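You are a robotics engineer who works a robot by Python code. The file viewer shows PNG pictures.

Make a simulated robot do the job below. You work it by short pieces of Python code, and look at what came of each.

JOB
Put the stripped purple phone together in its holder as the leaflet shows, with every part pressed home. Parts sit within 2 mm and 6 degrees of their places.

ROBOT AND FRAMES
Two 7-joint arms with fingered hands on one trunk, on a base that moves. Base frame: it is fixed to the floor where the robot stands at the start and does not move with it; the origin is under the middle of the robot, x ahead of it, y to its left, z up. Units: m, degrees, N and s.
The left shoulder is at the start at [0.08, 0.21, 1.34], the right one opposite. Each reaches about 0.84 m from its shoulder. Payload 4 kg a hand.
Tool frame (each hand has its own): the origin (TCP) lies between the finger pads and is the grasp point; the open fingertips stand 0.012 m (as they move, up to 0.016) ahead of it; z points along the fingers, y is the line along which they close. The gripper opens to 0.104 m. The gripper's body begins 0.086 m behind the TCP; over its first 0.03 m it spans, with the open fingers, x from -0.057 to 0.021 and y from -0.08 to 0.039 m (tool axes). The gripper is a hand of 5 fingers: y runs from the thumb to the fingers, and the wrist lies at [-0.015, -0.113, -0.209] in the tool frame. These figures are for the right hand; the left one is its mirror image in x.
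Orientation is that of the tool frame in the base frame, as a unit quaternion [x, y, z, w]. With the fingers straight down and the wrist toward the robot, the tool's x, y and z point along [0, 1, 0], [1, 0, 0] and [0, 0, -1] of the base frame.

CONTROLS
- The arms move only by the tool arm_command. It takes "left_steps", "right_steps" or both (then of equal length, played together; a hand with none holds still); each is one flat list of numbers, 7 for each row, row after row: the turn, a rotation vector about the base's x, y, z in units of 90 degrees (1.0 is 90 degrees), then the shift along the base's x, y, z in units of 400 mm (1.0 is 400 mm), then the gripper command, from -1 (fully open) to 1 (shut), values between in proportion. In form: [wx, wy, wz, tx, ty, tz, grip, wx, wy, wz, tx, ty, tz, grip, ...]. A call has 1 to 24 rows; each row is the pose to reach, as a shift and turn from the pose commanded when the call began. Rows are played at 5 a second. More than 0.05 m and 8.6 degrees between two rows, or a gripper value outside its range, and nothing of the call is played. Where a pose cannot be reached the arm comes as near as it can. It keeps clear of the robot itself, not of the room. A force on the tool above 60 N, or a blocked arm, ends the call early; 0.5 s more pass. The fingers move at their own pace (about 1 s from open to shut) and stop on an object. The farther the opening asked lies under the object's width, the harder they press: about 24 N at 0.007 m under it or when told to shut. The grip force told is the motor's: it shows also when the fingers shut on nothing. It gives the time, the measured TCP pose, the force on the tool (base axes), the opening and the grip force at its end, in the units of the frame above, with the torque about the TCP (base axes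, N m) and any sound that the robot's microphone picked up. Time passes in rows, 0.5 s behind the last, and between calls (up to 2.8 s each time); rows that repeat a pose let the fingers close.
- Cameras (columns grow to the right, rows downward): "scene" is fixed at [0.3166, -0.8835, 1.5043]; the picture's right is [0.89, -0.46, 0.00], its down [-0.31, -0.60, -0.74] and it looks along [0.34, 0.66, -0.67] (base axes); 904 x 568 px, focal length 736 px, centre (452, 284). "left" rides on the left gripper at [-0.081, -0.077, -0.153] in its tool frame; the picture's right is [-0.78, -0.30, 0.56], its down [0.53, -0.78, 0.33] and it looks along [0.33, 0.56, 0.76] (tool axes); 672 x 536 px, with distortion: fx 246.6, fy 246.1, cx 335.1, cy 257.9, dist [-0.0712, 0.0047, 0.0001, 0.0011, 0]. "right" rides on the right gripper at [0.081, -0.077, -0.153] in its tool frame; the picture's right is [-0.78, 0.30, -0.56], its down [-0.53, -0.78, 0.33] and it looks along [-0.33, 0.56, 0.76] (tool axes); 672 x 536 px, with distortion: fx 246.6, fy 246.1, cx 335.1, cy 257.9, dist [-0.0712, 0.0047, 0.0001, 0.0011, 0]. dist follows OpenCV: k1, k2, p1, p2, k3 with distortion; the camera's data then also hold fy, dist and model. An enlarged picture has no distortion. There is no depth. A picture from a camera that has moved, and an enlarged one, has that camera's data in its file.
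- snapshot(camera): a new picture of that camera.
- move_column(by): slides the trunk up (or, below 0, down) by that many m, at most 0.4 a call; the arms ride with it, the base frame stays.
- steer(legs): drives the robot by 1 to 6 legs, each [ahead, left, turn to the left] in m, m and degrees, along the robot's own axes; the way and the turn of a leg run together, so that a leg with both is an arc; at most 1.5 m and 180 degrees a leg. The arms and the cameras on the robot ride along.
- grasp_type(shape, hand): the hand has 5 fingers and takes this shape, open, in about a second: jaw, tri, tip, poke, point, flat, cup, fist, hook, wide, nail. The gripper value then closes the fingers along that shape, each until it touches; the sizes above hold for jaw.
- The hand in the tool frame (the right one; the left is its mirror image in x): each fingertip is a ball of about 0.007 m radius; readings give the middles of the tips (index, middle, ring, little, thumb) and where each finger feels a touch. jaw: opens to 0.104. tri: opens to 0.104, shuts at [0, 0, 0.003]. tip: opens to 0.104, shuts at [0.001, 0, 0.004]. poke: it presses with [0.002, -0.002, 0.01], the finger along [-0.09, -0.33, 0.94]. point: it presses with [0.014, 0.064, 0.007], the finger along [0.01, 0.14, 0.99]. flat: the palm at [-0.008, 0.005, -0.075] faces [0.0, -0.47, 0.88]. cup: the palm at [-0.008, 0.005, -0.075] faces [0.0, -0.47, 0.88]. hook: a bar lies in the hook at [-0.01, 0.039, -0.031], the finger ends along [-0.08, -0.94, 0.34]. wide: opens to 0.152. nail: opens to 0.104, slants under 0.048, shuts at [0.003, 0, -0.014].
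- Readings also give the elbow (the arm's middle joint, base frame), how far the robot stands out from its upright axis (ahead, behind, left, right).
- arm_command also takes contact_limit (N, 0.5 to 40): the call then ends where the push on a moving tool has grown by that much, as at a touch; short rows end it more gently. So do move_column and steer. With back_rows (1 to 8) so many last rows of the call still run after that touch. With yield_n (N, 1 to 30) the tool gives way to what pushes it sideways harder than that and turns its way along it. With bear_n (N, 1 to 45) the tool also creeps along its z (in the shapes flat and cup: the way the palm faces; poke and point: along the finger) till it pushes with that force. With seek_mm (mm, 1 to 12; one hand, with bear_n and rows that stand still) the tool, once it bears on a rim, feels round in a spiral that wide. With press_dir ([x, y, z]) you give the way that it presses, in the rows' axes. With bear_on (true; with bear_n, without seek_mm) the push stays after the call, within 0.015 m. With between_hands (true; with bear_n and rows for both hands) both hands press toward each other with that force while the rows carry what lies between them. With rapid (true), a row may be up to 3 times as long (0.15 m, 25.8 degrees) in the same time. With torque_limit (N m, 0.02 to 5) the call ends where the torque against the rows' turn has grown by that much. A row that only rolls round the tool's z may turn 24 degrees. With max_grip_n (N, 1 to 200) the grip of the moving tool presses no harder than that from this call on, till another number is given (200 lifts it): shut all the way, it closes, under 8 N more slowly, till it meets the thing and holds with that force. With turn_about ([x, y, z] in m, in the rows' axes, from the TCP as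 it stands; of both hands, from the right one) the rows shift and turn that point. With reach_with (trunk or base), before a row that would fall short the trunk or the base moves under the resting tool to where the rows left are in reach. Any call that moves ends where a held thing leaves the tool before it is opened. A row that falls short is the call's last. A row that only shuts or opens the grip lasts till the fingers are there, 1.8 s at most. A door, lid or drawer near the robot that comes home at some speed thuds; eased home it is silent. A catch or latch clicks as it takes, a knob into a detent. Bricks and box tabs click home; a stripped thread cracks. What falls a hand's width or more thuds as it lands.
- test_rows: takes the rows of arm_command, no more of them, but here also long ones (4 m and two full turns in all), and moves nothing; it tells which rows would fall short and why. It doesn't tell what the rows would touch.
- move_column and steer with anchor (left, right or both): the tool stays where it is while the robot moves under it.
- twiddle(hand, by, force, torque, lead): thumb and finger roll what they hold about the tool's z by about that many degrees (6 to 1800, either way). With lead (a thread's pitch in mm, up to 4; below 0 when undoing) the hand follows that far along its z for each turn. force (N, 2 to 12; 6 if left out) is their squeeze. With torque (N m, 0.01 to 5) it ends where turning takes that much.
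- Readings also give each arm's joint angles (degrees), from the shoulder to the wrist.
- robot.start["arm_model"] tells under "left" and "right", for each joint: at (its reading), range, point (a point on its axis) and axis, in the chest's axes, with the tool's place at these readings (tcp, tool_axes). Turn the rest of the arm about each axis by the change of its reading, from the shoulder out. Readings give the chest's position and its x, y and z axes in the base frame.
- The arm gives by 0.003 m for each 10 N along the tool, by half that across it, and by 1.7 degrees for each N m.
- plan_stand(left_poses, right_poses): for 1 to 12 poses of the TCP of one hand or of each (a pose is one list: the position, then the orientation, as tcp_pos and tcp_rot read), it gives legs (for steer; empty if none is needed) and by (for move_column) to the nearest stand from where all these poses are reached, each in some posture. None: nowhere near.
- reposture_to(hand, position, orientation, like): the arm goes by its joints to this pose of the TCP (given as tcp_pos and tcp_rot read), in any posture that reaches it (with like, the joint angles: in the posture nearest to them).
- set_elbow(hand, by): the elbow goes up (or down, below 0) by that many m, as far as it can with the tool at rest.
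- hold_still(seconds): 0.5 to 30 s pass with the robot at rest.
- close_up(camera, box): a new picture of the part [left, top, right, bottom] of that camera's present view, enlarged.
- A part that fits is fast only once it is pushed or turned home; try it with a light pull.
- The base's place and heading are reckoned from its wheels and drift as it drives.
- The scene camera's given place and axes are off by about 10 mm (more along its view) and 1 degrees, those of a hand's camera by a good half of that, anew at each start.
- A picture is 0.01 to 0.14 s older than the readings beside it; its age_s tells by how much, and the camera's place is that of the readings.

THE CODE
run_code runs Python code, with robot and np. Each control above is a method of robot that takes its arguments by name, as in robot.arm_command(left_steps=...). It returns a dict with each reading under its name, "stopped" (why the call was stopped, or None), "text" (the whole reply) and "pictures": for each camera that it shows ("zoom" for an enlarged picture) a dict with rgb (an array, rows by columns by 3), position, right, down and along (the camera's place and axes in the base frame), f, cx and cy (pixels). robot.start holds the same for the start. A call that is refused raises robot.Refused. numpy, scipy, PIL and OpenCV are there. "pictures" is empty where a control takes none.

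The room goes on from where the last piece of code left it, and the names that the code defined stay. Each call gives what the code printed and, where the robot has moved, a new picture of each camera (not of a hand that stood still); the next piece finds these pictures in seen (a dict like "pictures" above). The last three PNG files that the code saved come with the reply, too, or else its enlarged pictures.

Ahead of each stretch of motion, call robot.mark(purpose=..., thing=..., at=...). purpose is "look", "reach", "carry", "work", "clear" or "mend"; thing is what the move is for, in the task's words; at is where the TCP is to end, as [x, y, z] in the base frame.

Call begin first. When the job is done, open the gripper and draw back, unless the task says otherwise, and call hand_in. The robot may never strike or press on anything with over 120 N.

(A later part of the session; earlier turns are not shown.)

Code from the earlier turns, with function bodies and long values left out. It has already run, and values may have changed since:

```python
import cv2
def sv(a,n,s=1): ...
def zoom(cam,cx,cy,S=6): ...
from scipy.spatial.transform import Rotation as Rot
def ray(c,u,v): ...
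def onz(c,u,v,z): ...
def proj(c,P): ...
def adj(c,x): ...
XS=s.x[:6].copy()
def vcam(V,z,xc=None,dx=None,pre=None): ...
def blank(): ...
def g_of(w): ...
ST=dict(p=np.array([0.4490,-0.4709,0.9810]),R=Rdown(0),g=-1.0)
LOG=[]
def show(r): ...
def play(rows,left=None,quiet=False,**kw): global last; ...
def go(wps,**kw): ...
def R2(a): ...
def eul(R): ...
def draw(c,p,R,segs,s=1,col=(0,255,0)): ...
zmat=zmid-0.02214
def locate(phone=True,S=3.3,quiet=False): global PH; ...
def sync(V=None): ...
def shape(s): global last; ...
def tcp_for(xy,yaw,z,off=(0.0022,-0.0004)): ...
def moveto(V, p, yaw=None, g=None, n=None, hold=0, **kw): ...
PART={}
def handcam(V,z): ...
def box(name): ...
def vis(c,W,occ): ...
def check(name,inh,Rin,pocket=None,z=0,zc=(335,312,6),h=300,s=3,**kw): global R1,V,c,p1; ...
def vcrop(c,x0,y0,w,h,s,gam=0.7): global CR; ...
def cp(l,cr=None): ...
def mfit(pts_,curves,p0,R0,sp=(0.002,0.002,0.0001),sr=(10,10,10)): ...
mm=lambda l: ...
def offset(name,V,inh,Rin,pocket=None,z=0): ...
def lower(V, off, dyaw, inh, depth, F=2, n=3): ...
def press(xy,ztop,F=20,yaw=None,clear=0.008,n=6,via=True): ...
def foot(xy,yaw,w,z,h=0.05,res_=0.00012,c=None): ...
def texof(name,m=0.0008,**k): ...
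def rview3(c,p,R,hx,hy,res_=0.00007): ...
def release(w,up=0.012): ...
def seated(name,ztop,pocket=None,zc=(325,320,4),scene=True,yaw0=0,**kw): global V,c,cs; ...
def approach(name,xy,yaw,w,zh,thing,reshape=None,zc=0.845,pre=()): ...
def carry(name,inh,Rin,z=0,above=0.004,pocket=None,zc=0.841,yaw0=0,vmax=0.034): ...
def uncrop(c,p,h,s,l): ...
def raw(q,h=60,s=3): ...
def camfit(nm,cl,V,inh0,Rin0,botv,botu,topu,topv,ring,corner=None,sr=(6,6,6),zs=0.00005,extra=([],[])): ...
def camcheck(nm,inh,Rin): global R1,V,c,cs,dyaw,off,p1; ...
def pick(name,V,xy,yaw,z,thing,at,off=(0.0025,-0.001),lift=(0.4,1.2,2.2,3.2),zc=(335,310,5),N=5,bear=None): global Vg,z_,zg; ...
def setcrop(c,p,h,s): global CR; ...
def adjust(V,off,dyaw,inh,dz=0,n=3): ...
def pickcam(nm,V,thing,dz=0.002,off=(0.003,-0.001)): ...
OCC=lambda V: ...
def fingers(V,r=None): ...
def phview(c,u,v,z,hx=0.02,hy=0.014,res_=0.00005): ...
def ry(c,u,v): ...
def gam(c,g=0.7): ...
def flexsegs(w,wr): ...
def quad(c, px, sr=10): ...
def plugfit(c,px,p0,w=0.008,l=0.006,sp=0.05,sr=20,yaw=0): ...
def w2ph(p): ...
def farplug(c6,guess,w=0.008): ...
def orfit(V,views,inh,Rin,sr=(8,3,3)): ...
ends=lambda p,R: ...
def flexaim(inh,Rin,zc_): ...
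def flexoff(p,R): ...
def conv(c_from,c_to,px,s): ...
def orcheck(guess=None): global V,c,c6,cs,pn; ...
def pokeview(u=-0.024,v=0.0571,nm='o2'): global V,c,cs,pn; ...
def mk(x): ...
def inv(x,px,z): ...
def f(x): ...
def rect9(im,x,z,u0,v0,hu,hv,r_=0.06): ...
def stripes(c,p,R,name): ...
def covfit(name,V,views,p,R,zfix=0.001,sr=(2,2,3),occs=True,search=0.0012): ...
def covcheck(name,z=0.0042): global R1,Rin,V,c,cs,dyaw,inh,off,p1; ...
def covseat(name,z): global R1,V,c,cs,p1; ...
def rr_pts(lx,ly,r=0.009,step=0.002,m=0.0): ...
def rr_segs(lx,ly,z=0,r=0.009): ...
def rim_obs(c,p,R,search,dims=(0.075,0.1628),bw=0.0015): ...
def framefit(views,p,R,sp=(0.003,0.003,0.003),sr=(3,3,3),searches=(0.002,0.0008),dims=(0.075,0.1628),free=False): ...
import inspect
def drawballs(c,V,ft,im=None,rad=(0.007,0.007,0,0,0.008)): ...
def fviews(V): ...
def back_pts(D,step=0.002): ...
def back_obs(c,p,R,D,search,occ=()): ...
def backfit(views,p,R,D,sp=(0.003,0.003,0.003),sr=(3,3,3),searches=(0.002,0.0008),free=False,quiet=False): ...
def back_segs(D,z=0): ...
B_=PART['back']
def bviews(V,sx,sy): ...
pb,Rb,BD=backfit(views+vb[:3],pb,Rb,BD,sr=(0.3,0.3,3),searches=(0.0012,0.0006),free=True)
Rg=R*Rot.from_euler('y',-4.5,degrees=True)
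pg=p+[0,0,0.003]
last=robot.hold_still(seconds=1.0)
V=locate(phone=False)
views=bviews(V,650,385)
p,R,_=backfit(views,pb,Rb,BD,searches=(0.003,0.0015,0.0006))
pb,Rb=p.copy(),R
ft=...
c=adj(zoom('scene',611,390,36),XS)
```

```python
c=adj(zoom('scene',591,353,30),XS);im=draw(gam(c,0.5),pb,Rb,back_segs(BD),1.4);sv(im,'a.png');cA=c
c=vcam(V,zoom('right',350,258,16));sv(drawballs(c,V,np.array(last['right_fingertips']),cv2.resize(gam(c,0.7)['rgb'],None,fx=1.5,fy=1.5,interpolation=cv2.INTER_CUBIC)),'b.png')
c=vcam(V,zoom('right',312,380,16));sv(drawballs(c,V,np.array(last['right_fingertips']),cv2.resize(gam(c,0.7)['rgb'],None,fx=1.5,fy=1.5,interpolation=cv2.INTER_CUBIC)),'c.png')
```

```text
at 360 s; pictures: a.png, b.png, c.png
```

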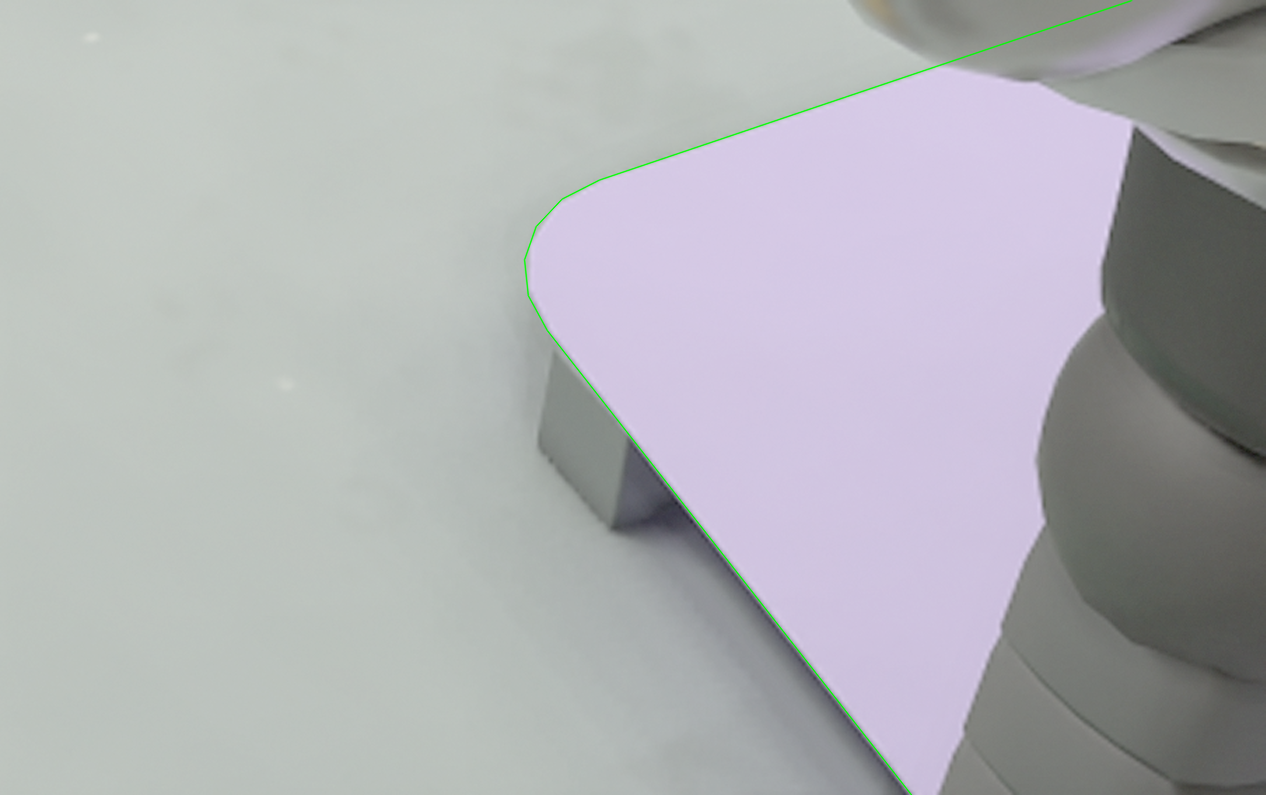

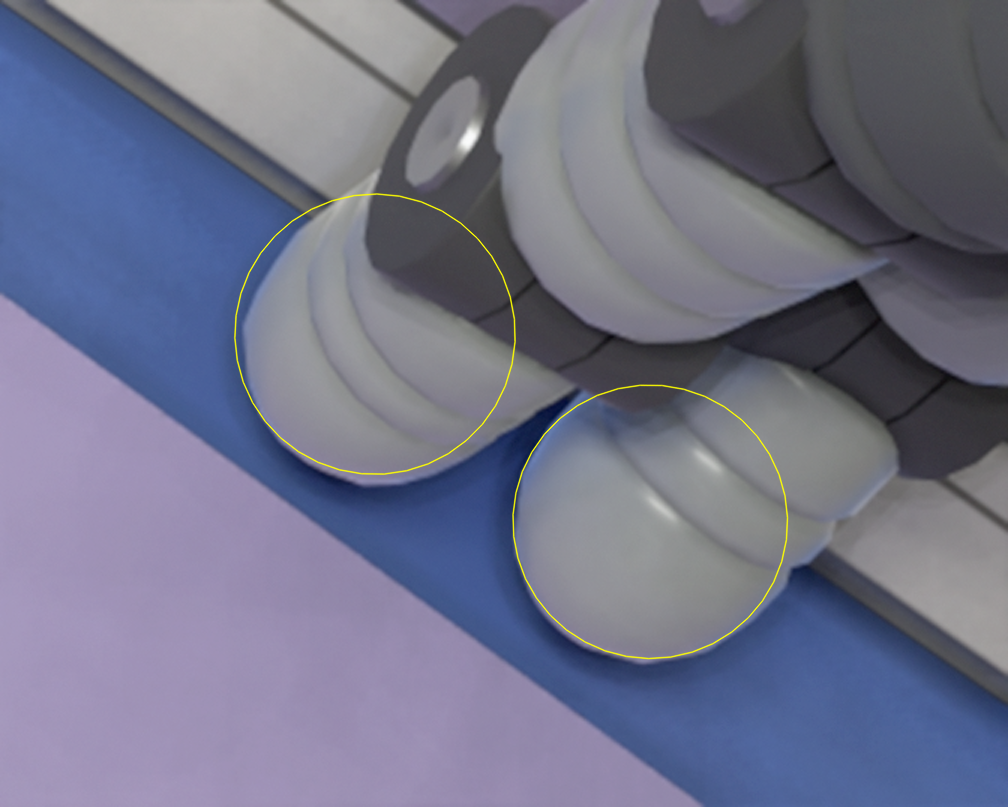

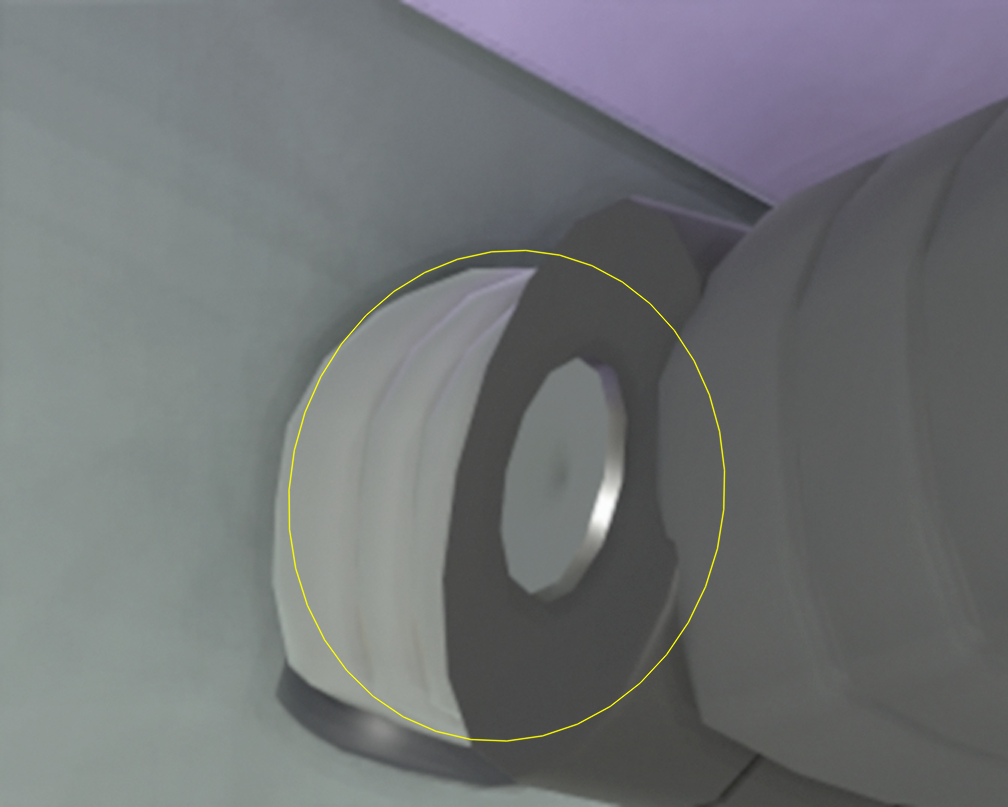

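```python
b=onz(cA,538/1.4,445/1.4,zmat);print(b)
zs=np.linspace(0,0.012,121);uv=proj(cA,np.c_[np.tile(b[:2],(121,1)),zmat+zs])*1.4;print('bar h',zs[np.argmin(np.linalg.norm(uv-[555,350],axis=1))])
cT=adj(zoom('scene',611,390,36),XS);cH=c
def on_tx(c,u,v,x):
    d=ray(c,u,v);d=d[1] if isinstance(d,tuple) else d
    o=V['R'].inv().apply(c['position']-V['p']);d=V['R'].inv().apply(d);t=(x-o[0])/d[0];return o+t*d
for x in(-0.006,-0.0075,-0.009): print('pin',x,on_tx(cT,527,180,x),on_tx(cH,563/1.5,480/1.5,-x))
for nm,q in(('nail top far',(297,316)),('nail left',(283,345)),('nail tip',(362,436)),('nail r',(381,420)),('nail top near',(368,378))):
    print(nm,[np.round(on_tx(cT,*q,x)*1000,1) for x in(-0.005,0,0.005)])
for nm,q in(('nail left tip',(277,692)),('nail left in',(290,662)),('nail mid',(380,757))):
    print(nm,[np.round(on_tx(cH,q[0]/1.5,q[1]/1.5,x)*1000,1) for x in(0.003,0.005,0.006)])
blank()
```

```text
[ 0.7723 -0.3791  0.8026]
bar h 0.0079
pin -0.006 [-0.006  -0.0495 -0.0173] [ 0.006  -0.0532 -0.0139]
pin -0.0075 [-0.0075 -0.051  -0.0196] [ 0.0075 -0.0535 -0.0166]
pin -0.009 [-0.009  -0.0525 -0.022 ] [ 0.009  -0.0539 -0.0193]
nail top far [array([ -5. , -68.2, -10.4]), array([  0. , -63.3,  -2.6]), array([  5. , -58.5,   5.3])]
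nail left [array([ -5. , -68.9,  -7.5]), array([  0. , -64.1,   0.4]), array([  5. , -59.2,   8.3])]
nail tip [array([ -5. , -59. ,   8.2]), array([  0. , -54.1,  16.3]), array([  5. , -49.1,  24.3])]
nail r [array([ -5. , -57.5,   7.1]), array([  0. , -52.5,  15.2]), array([  5. , -47.5,  23.3])]
nail top near [array([ -5. , -59.7,   1.1]), array([  0. , -54.8,   9.1]), array([  5. , -49.9,  17.1])]
nail left tip [array([  3. , -60.5,   7.2]), array([  5. , -60.8,   3.2]), array([  6. , -60.9,   1.2])]
nail left in [array([  3. , -59.5,   7. ]), array([  5. , -59.8,   3. ]), array([  6., -60.,   1.])]
nail mid [array([  3. , -61.8,  -1.9]), array([  5. , -62. ,  -5.7]), array([  6. , -62.1,  -7.6])]
at 360 s; pictures: z.png
```

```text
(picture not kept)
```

```python
cF=vcam(V,zoom('right',362,250,10))
im=cv2.resize(gam(cF,0.7)['rgb'],None,fx=1.5,fy=1.5,interpolation=cv2.INTER_CUBIC)
ft=np.array(last['right_fingertips'])
for i in(0,1):
    for th,col in((10,(255,0,0)),(20,(0,255,0)),(30,(0,0,255)),(40,(255,255,0))):
        a=ft[i];b=a+0.018*np.array([0,np.sin(np.radians(th)),-np.cos(np.radians(th))])
        im=draw(cF,V['p'],V['R'],[(a,b,0)],im,col)
sv(im,'a.png')
cb=vcam(V,zoom('right',350,258,16))
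for x in(0.014,0.0155,0.017): print('DIP',on_tx(cb,445/1.5,132/1.5,x),'PIP',on_tx(cb,725/1.5,-10/1.5,x+0.001))
print(ft)
```

```text
DIP [ 0.014   0.0562 -0.0057] PIP [ 0.015   0.051  -0.0301]
DIP [ 0.0155  0.0534 -0.0089] PIP [ 0.0165  0.0483 -0.0328]
DIP [ 0.017   0.0506 -0.0122] PIP [ 0.018   0.0456 -0.0355]
[[ 0.0095  0.051   0.0038]
 [-0.0084  0.0507  0.0032]
 [-0.0246 -0.0068 -0.0563]
 [-0.0361 -0.0081 -0.0626]
 [-0.0009 -0.0521  0.0025]]
at 360 s; pictures: a.png
```

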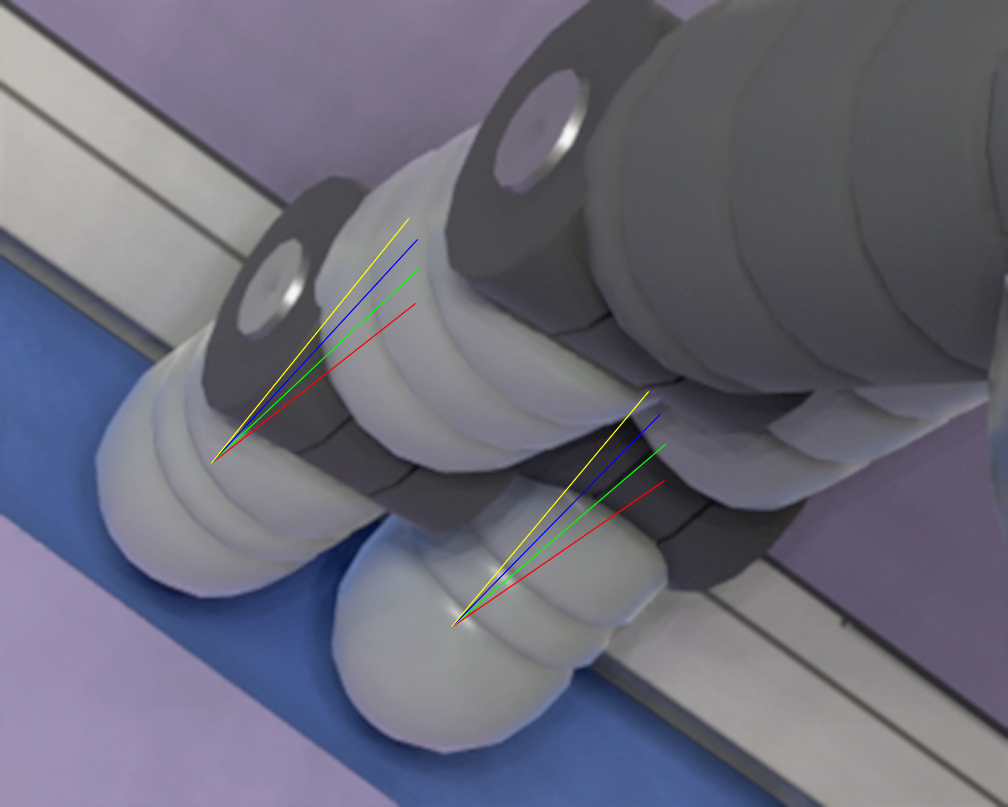

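```python
rows_=[]
for i,(p_,R_,g_,r_) in enumerate(LOG):
    if r_.get('right_shape')=='nail':
        ft=np.array(r_['right_fingertips'])*1000
        rows_.append((r_['right_gripper_width']*1000,(1-g_)/2*104,i,r_['time'],r_['right_gripper_force'],*ft[0],*ft[4]))
rows_.sort()
seen_=set()
for a in rows_:
    k=tuple(np.round(a[5:],1))
    if a[0]>24 and k not in seen_: seen_.add(k);print(np.round(a,1).tolist())
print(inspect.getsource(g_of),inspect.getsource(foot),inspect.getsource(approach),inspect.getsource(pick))
print({k:(round(v['lx']*1000,1),round(v['ly']*1000,1),round(v['h']*1000,1)) for k,v in PART.items()})
```

```text
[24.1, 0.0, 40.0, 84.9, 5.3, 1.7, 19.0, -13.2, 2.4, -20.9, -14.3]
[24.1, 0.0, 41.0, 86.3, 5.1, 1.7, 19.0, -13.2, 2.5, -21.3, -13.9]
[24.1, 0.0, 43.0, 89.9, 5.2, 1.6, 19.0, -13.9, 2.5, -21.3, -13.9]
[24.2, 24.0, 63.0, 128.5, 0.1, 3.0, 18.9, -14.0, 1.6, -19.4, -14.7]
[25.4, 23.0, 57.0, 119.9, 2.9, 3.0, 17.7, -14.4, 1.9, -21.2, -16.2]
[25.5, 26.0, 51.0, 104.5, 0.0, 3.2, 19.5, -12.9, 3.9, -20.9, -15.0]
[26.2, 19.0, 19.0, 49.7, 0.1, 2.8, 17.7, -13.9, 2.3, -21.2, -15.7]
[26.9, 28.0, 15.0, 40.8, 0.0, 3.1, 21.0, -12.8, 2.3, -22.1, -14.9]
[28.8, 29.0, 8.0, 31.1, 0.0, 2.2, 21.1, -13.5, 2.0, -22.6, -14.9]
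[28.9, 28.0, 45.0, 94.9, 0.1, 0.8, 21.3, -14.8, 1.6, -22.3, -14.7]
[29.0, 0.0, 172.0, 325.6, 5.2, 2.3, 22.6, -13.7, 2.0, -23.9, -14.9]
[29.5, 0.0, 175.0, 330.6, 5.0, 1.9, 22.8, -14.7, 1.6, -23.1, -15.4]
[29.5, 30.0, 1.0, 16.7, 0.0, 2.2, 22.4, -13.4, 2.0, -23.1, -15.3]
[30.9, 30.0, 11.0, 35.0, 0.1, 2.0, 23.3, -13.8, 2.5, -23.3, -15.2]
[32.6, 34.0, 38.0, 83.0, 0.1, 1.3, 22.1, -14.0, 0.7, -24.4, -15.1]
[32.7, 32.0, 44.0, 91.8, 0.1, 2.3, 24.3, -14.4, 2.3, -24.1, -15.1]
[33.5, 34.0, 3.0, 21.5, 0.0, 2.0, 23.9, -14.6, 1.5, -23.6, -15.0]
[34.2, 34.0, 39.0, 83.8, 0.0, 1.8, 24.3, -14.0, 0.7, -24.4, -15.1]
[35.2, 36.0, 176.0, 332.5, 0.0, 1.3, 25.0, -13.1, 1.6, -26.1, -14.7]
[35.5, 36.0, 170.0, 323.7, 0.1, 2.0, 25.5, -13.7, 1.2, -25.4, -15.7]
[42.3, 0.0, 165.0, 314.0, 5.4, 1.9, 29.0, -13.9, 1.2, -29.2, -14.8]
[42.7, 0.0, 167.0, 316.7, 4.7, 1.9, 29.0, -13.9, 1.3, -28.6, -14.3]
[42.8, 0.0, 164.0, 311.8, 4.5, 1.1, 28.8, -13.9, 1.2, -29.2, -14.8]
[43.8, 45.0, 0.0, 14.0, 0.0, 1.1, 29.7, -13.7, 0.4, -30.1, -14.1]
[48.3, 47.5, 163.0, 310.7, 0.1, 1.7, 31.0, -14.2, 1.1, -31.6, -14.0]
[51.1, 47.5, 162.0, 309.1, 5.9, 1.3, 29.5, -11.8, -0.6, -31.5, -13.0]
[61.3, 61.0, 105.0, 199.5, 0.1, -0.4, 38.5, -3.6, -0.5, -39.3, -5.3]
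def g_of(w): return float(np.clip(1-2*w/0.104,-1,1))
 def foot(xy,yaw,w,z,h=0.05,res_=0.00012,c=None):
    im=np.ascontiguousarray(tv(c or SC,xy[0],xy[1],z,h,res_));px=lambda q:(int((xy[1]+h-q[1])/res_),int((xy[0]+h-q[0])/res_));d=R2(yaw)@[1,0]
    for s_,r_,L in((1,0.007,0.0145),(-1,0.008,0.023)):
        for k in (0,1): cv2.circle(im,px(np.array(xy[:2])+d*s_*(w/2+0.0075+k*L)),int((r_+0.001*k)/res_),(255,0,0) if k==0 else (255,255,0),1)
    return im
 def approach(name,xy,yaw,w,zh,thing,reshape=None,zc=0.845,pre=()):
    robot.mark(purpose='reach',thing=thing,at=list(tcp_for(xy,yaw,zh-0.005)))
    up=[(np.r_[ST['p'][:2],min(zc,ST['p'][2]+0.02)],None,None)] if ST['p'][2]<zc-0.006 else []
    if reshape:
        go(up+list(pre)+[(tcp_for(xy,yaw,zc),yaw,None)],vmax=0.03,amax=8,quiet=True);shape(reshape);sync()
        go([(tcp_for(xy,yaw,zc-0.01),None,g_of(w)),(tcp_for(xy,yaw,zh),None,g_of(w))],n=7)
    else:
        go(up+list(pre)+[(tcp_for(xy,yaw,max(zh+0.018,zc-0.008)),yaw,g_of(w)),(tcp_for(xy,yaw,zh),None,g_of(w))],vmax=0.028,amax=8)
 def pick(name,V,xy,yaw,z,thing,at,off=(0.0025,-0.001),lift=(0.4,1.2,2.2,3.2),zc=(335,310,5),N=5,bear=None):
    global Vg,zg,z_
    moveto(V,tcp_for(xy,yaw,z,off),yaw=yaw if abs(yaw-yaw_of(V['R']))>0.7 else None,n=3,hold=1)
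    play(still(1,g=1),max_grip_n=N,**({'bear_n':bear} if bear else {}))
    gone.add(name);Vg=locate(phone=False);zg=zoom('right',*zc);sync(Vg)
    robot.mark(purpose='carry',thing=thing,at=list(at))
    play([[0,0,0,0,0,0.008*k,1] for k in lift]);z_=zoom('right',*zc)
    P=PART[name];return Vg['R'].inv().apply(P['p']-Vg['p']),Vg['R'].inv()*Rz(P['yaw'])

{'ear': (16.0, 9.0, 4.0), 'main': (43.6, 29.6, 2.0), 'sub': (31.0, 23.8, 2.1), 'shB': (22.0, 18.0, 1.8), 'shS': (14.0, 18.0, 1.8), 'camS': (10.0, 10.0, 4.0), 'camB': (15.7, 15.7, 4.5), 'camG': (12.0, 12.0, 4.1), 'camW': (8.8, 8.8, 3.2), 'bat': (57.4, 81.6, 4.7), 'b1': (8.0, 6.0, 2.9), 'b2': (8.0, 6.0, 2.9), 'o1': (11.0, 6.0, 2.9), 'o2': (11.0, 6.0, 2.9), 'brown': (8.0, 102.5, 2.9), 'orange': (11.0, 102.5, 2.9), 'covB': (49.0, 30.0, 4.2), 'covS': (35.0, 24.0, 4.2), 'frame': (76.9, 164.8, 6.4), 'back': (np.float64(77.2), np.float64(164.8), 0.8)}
at 360 s; pictures: none, as the robot has not moved
```

```python
B_.update(p=pb,yaw=eul(Rb)[0])
GUV=np.array([(BD[2]-BD[0]/2)/2,-0.0428])
G=pb[:2]+R2(B_['yaw'])@GUV;yb=B_['yaw'];OFFN=(0.0013,-0.0004)
print(G,yb)
robot.mark(purpose='mend',thing='back',at=[float(a) for a in tcp_for(G,yb,0.8017,OFFN)])
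sync(V)
go([(np.r_[ST['p'][:2],0.828],None,None),(tcp_for(G,yb,0.834,OFFN),yb,None)],vmax=0.014,quiet=True)
shape('nail')
g1=g_of(0.052)
r=play([[0,0,0,0,0,z_,g_] for z_,g_ in((-0.001,(g1-1)/2),(-0.003,g1),(-0.007,g1),(-0.013,g1),(-0.019,g1),(-0.022,g1))],max_grip_n=3)
print(last['right_fingertips'])
V=locate(phone=False);blank()
def bviews(V,sx,sy): return [vcam(V,zoom('right',255,235,3.5)),vcam(V,zoom('right',285,325,4)),vcam(V,zoom('right',350,300,5)),adj(zoom('scene',sx,sy,5.5),XS)]
views=bviews(V,650,388)
p,R,_=backfit(views,pb,Rb,BD,searches=(0.0015,0.0006))
ft=np.array(last['right_fingertips'])
print('tips in plate',[np.round(R.inv().apply(V['p']+V['R'].apply(ft[i])-p)*1000,1) for i in range(5)])
sv(drawballs(views[3],V,ft,draw(views[3],p,R,back_segs(BD),1.3),rad=(0.007,0,0,0,0.008)),'a.png')
c=vcam(V,zoom('right',320,310,4));sv(drawballs(c,V,ft,draw(c,p,R,back_segs(BD),1.4),rad=(0.007,0,0,0,0.008)),'b.png')
```

```text
[ 0.7903 -0.4961] -3.9
stop: None | t 364.5 pos [0.7917, -0.4945, 0.8136] cmd [ 0.7907 -0.4974  0.812 ] yaw -3.9 F [-0.8, 0.1, 0.4] w 0.0546 gf 2.7 tips [-0.0005, 0.0319, -0.0081] [0.0003, -0.0313, -0.0115]
   > right joints allow a turn about the tool's z of: [80.0, -40.0]
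[[-0.0005, 0.0319, -0.0081], [-0.009, -0.0032, -0.0496], [-0.0244, -0.0066, -0.0577], [-0.0355, -0.008, -0.0643], [0.0003, -0.0313, -0.0115]]
fit [(16, 0.18)] tool [ 0.7913 -0.4967  0.8128] yaw -3.66 z [-0.0004  0.    ] | phone [-0.08  0.13 -0.03]
back [(121, 0.22), (64, 0.39), (44, 0.36), (38, 0.53)] D [ 77.07 164.93  13.78  32.7  -77.87 -34.96] [ 0.8055 -0.4544  0.8117] [-3.93  0.02  0.11]
tips in plate [array([ 20.7, -43.6,   9.3]), array([-14.4, -52.1,  50.8]), array([-17.7, -67.5,  59. ]), array([-19.1, -78.6,  65.6]), array([-42.5, -43. ,  12.7])]
at 365 s; pictures: scene, right, z.png, a.png, b.png
```

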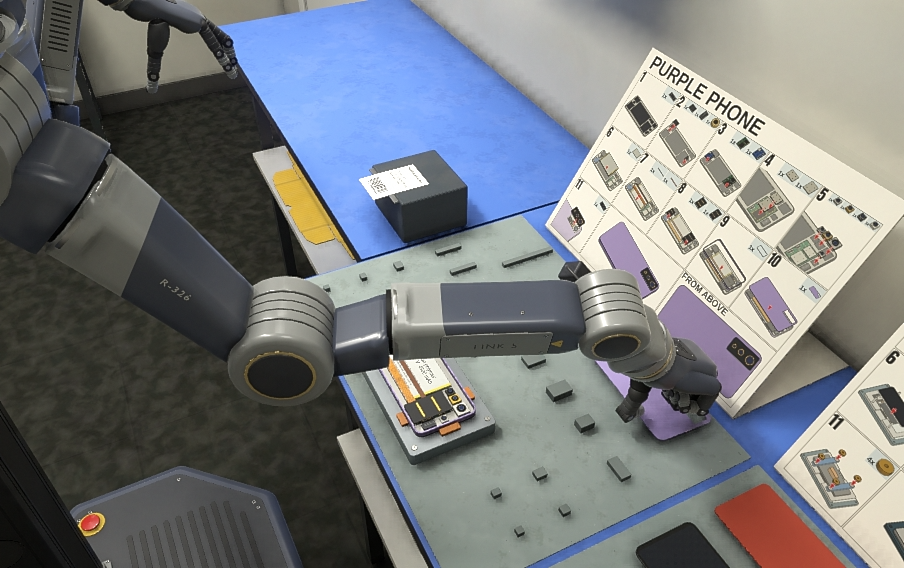

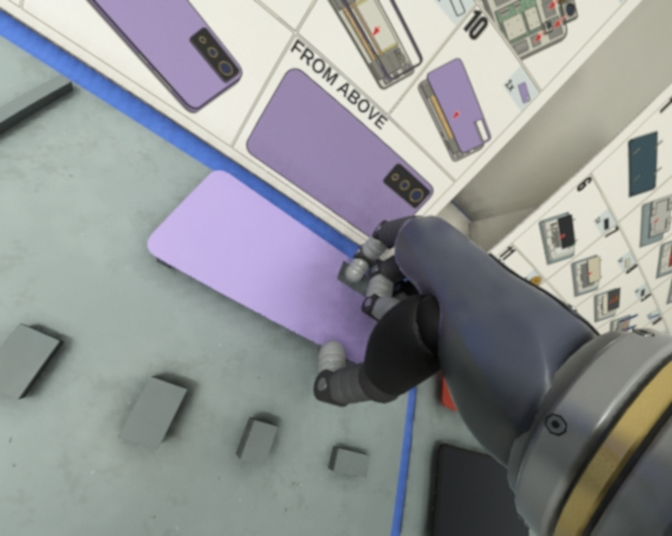

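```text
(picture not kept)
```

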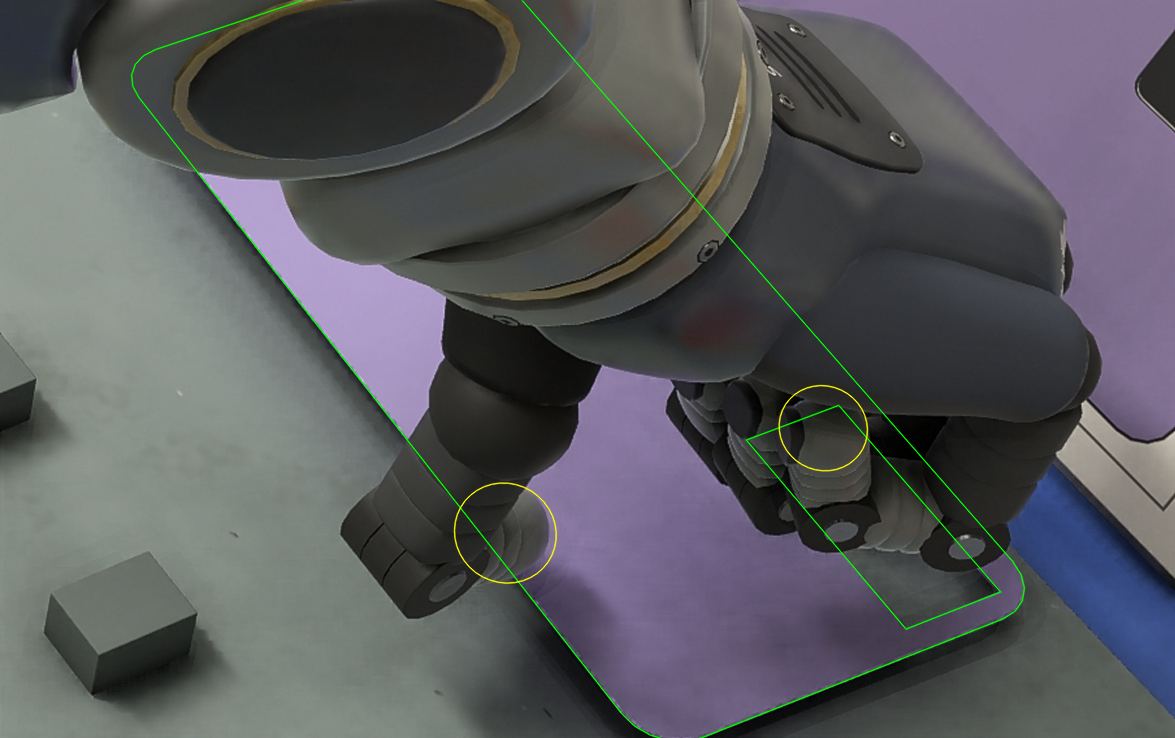

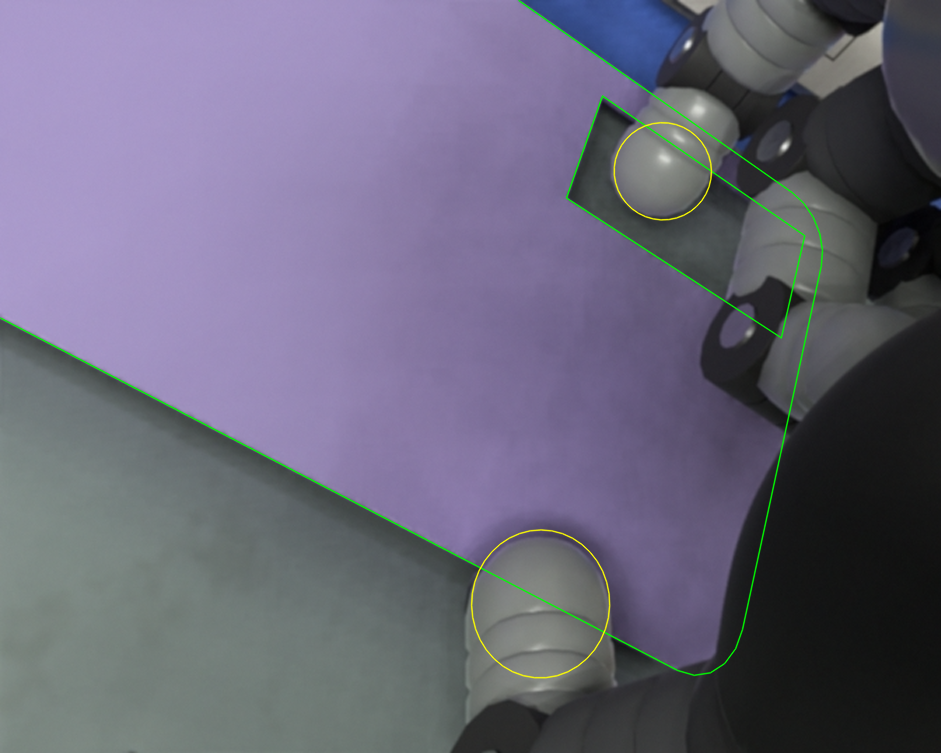

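```python
last=robot.hold_still(seconds=0.5);show(last)
V=locate(phone=False);blank()
def ballfit(c,V,q,r_,xfix=True):
    # centre of a fingertip ball from its outline, with the known radius
    P=V['p']+V['R'].apply(q);G_=cv2.GaussianBlur(c['rgb'].astype(np.float32),(0,0),1)
    return P
views=bviews(V,650,388)
p,R,_=backfit(views[:3],pb,Rb,BD,searches=(0.0015,0.0006),sp=(0.002,0.002,0.00003),sr=(0.05,0.05,1))
ft=np.array(last['right_fingertips'])
print('tips in plate',[np.round(R.inv().apply(V['p']+V['R'].apply(ft[i])-p)*1000,1) for i in(0,4)])
sv(drawballs(views[3],V,ft,draw(views[3],p,R,back_segs(BD),1.3),rad=(0.007,0,0,0,0.008)),'a.png')
c=vcam(V,zoom('right',340,310,4.5));sv(drawballs(c,V,ft,draw(c,p,R,back_segs(BD),1.6),rad=(0.007,0,0,0,0.008)),'b.png')
```

```text
stop: None | t 365.0 pos [0.7916, -0.4957, 0.8121] cmd [ 0.7907 -0.4974  0.812 ] yaw -3.9 F [0.6, -0.6, 0.4] w 0.0545 gf 3.0 tips [-0.0005, 0.0319, -0.0081] [0.0003, -0.0313, -0.0115]
   > right_mean force: [0.12, 0.13, 0.29]
fit [(16, 0.18)] tool [ 0.7915 -0.4964  0.8119] yaw -3.66 z [-0.0004 -0.0011] | phone [-0.08  0.13 -0.03]
back [(118, 0.2), (64, 0.21), (44, 0.32)] D [ 77.07 164.93  13.78  32.7  -77.87 -34.96] [ 0.8054 -0.4544  0.8119] [-3.91  0.15  0.12]
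tips in plate [array([ 20.8, -43.2,   8.2]), array([-42.4, -42.7,  11.5])]
at 365 s; pictures: scene, z.png, a.png, b.png
```

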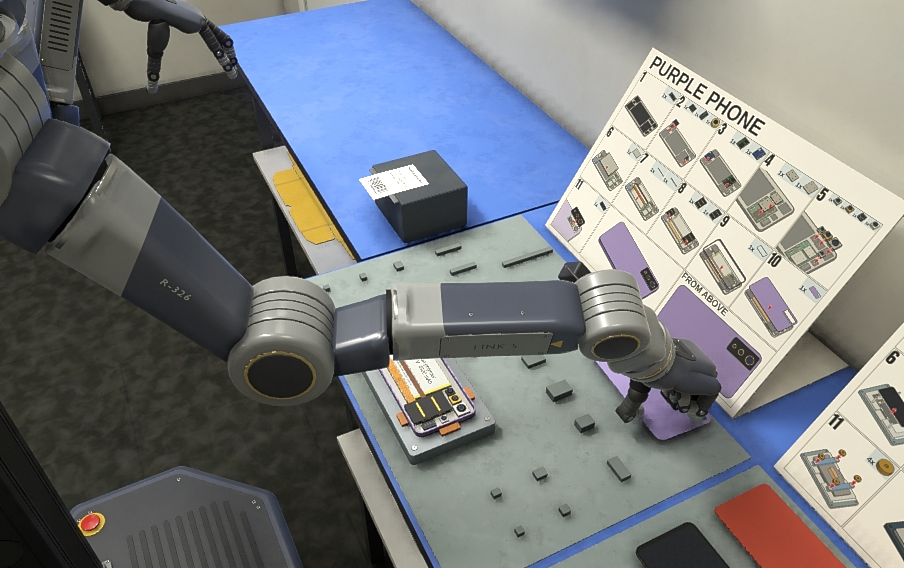

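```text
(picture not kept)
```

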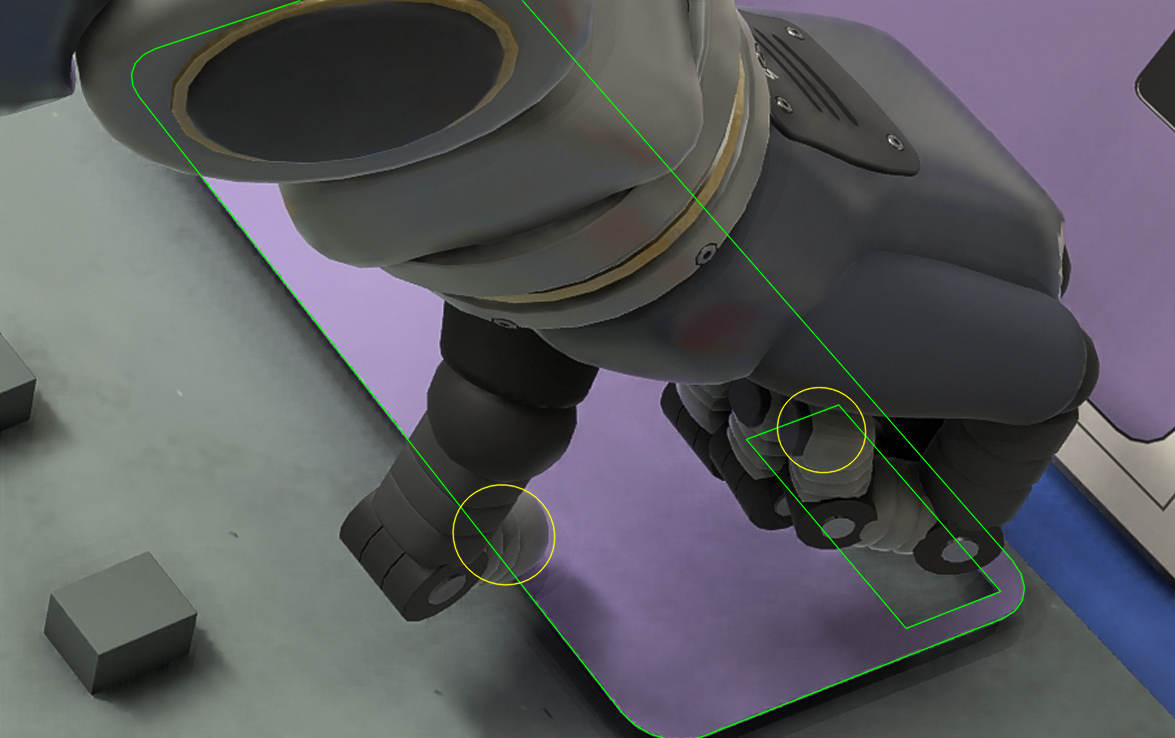

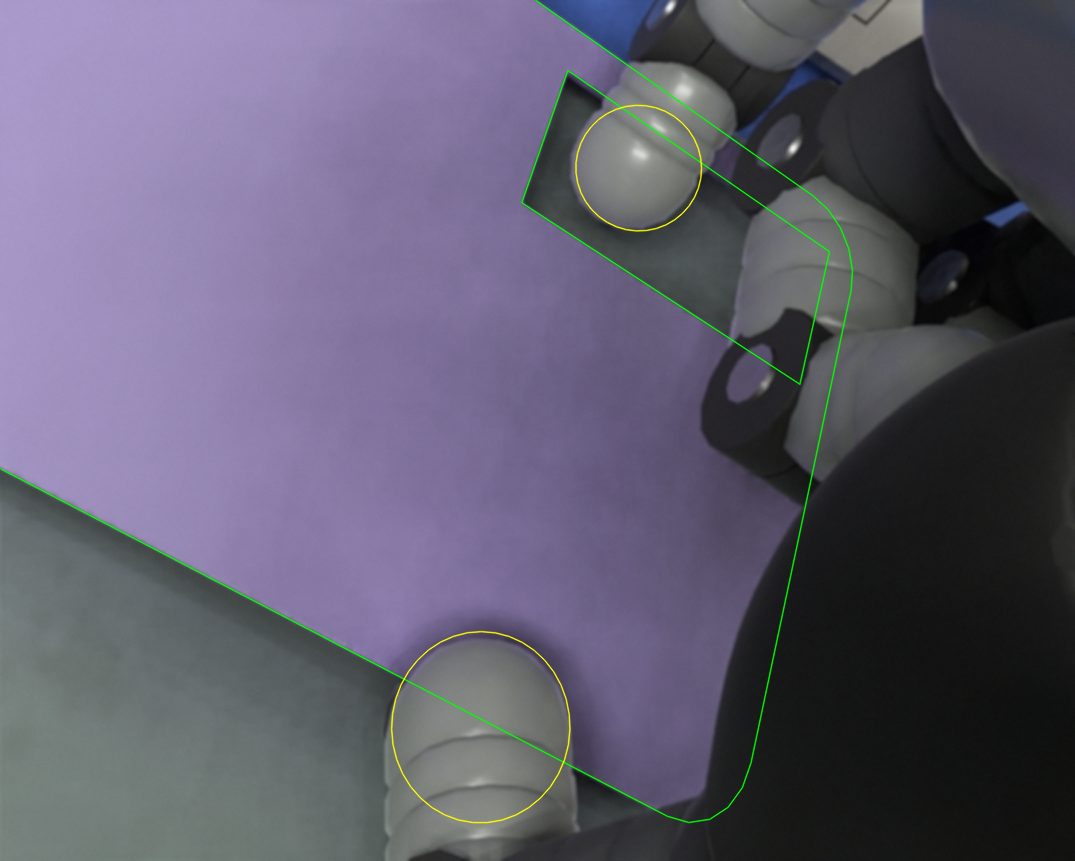

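```python
sync(V)
g1=g_of(0.0505)
d=R2(yb)@np.array([-0.0012,0.0])
r=play([[0,0,0,*d*0.5,0,g1],[0,0,0,*d,0,g1],[0,0,0,*d,0,g1]],max_grip_n=200)
V=locate(phone=False);blank()
views=bviews(V,650,388)
p,R,_=backfit(views[:3],pb,Rb,BD,searches=(0.0015,0.0006),sp=(0.002,0.002,0.000003),sr=(0.02,0.02,1))
ft=np.array(last['right_fingertips'])
print('tips in plate',[np.round(R.inv().apply(V['p']+V['R'].apply(ft[i])-p)*1000,1) for i in(0,4)])
sv(drawballs(views[3],V,ft,draw(views[3],p,R,back_segs(BD),1.3),rad=(0.007,0,0,0,0.008)),'a.png')
c=vcam(V,zoom('right',340,310,4.5));sv(drawballs(c,V,ft,draw(c,p,R,back_segs(BD),1.6),rad=(0.007,0,0,0,0.008)),'b.png')
```

```text
stop: None | t 366.2 pos [0.7904, -0.496, 0.8122] cmd [ 0.7903 -0.4963  0.8119] yaw -3.9 F [-0.8, -0.1, 0.8] w 0.0511 gf 0.1 tips [0.0007, 0.0325, -0.0124] [0.001, -0.0331, -0.0122]
   > right joints allow a turn about the tool's z of: [80.0, -40.0]
fit [(18, 0.25)] tool [ 0.7902 -0.4966  0.812 ] yaw -3.66 z [-0.0007 -0.0014] | phone [-0.08  0.13 -0.03]
back [(120, 0.21), (63, 0.29), (45, 0.25)] D [ 77.07 164.93  13.78  32.7  -77.87 -34.96] [ 0.8056 -0.4542  0.8115] [-3.93 -0.1   0.02]
tips in plate [array([ 20.1, -42.5,  12.9]), array([-45.5, -42.5,  12.8])]
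at 366 s; pictures: scene, right, z.png, a.png, b.png
```

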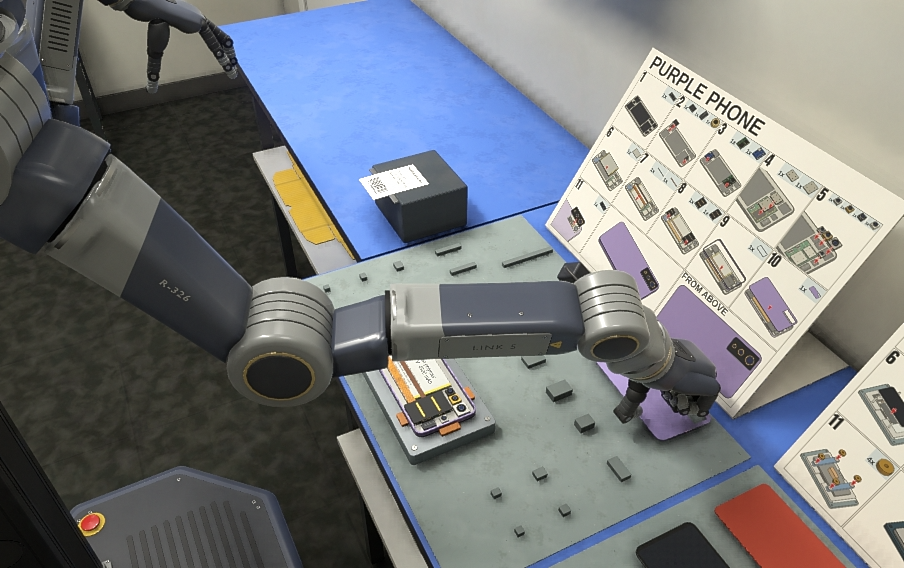

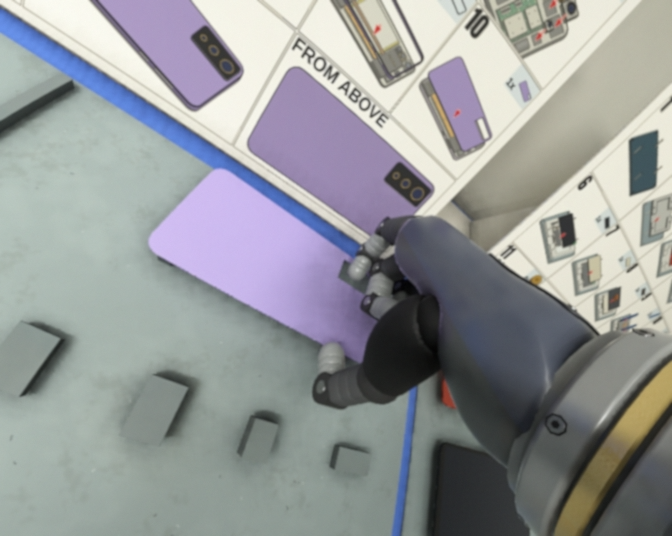

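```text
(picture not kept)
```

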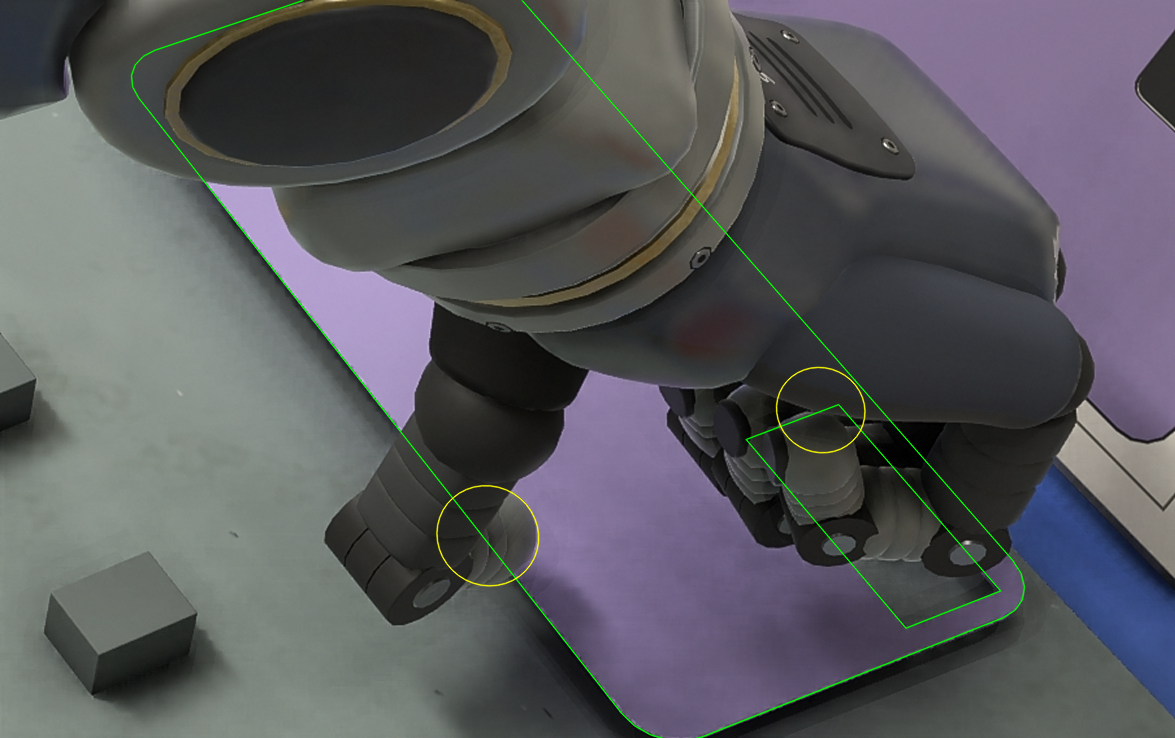

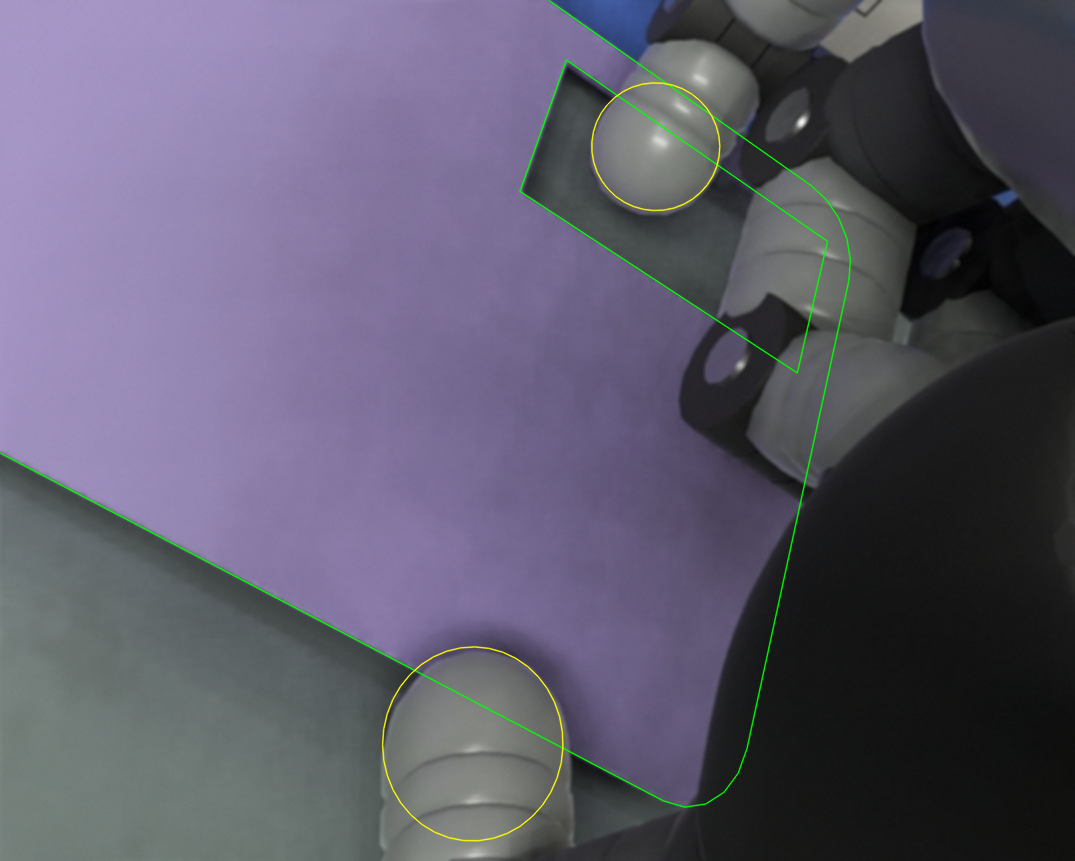

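```python
pb,Rb=p.copy(),R
r=moveto(V,[V['p'][0]+0.0001,V['p'][1]-0.0007,0.8029],n=3,vmax=0.004,contact_limit=3)
V=locate(phone=False);blank()
views=bviews(V,650,388)
p,R,_=backfit(views[:3],pb,Rb,BD,searches=(0.0015,0.0006),sp=(0.002,0.002,0.001),sr=(2,0.3,1))
ft=np.array(last['right_fingertips'])
print('tips in plate',[np.round(R.inv().apply(V['p']+V['R'].apply(ft[i])-p)*1000,1) for i in(0,4)])
sv(drawballs(views[3],V,ft,draw(views[3],p,R,back_segs(BD),1.3),rad=(0.007,0,0,0,0.008)),'a.png')
c=vcam(V,zoom('right',340,310,4.5));sv(drawballs(c,V,ft,draw(c,p,R,back_segs(BD),1.6),rad=(0.007,0,0,0,0.008)),'b.png')
```

```text
stop: None | t 367.3 pos [0.7892, -0.4956, 0.8036] cmd [ 0.7903 -0.4973  0.8029] yaw -3.9 F [-0.2, 0.0, -0.2] w 0.0506 gf 0.1 tips [0.0007, 0.0325, -0.0124] [0.001, -0.0331, -0.0122]
   > right joints allow a turn about the tool's z of: [80.0, -30.0]
fit [(8, 0.08)] tool [ 0.79   -0.4973  0.8038] yaw -3.69 z [-0.     -0.0001] | phone [-0.08  0.13 -0.03]
back [(114, 0.14), (51, 0.19), (31, 0.18)] D [ 77.07 164.93  13.78  32.7  -77.87 -34.96] [ 0.8054 -0.4544  0.8119] [-3.94  0.12  0.1 ]
tips in plate [array([ 20. , -43. ,   4.5]), array([-45.6, -43. ,   4.1])]
at 367 s; pictures: scene, right, z.png, a.png, b.png
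```

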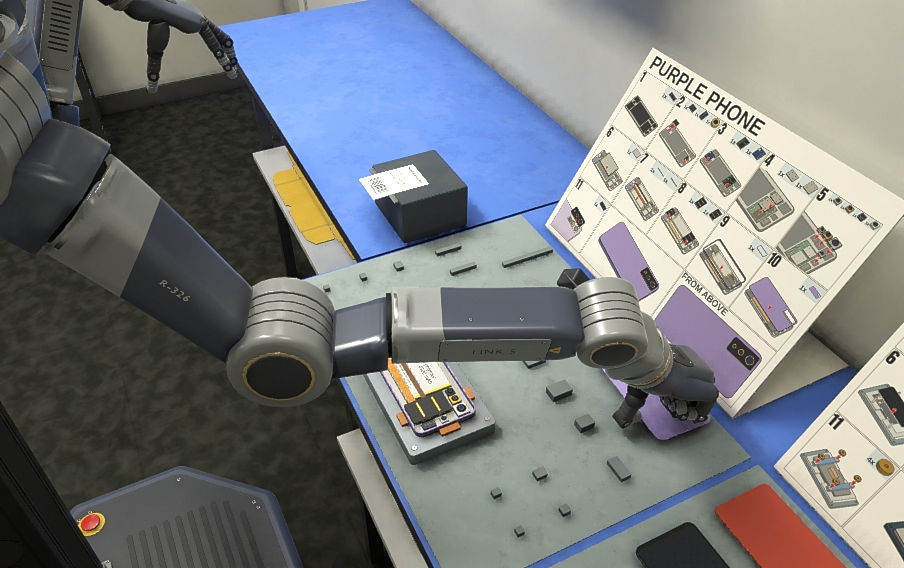

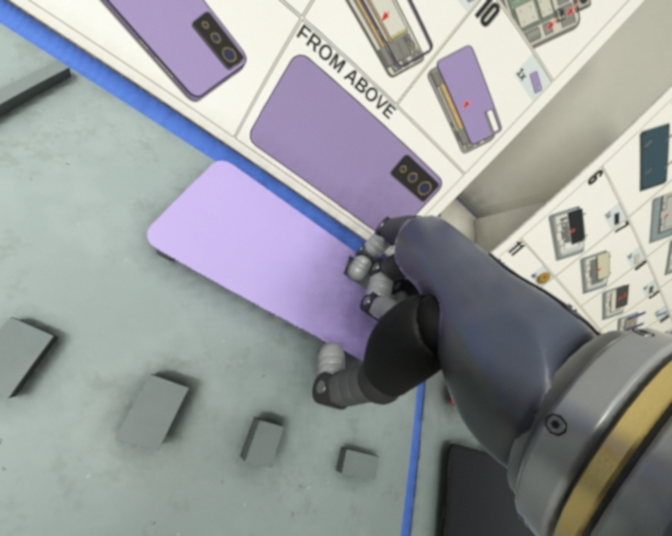

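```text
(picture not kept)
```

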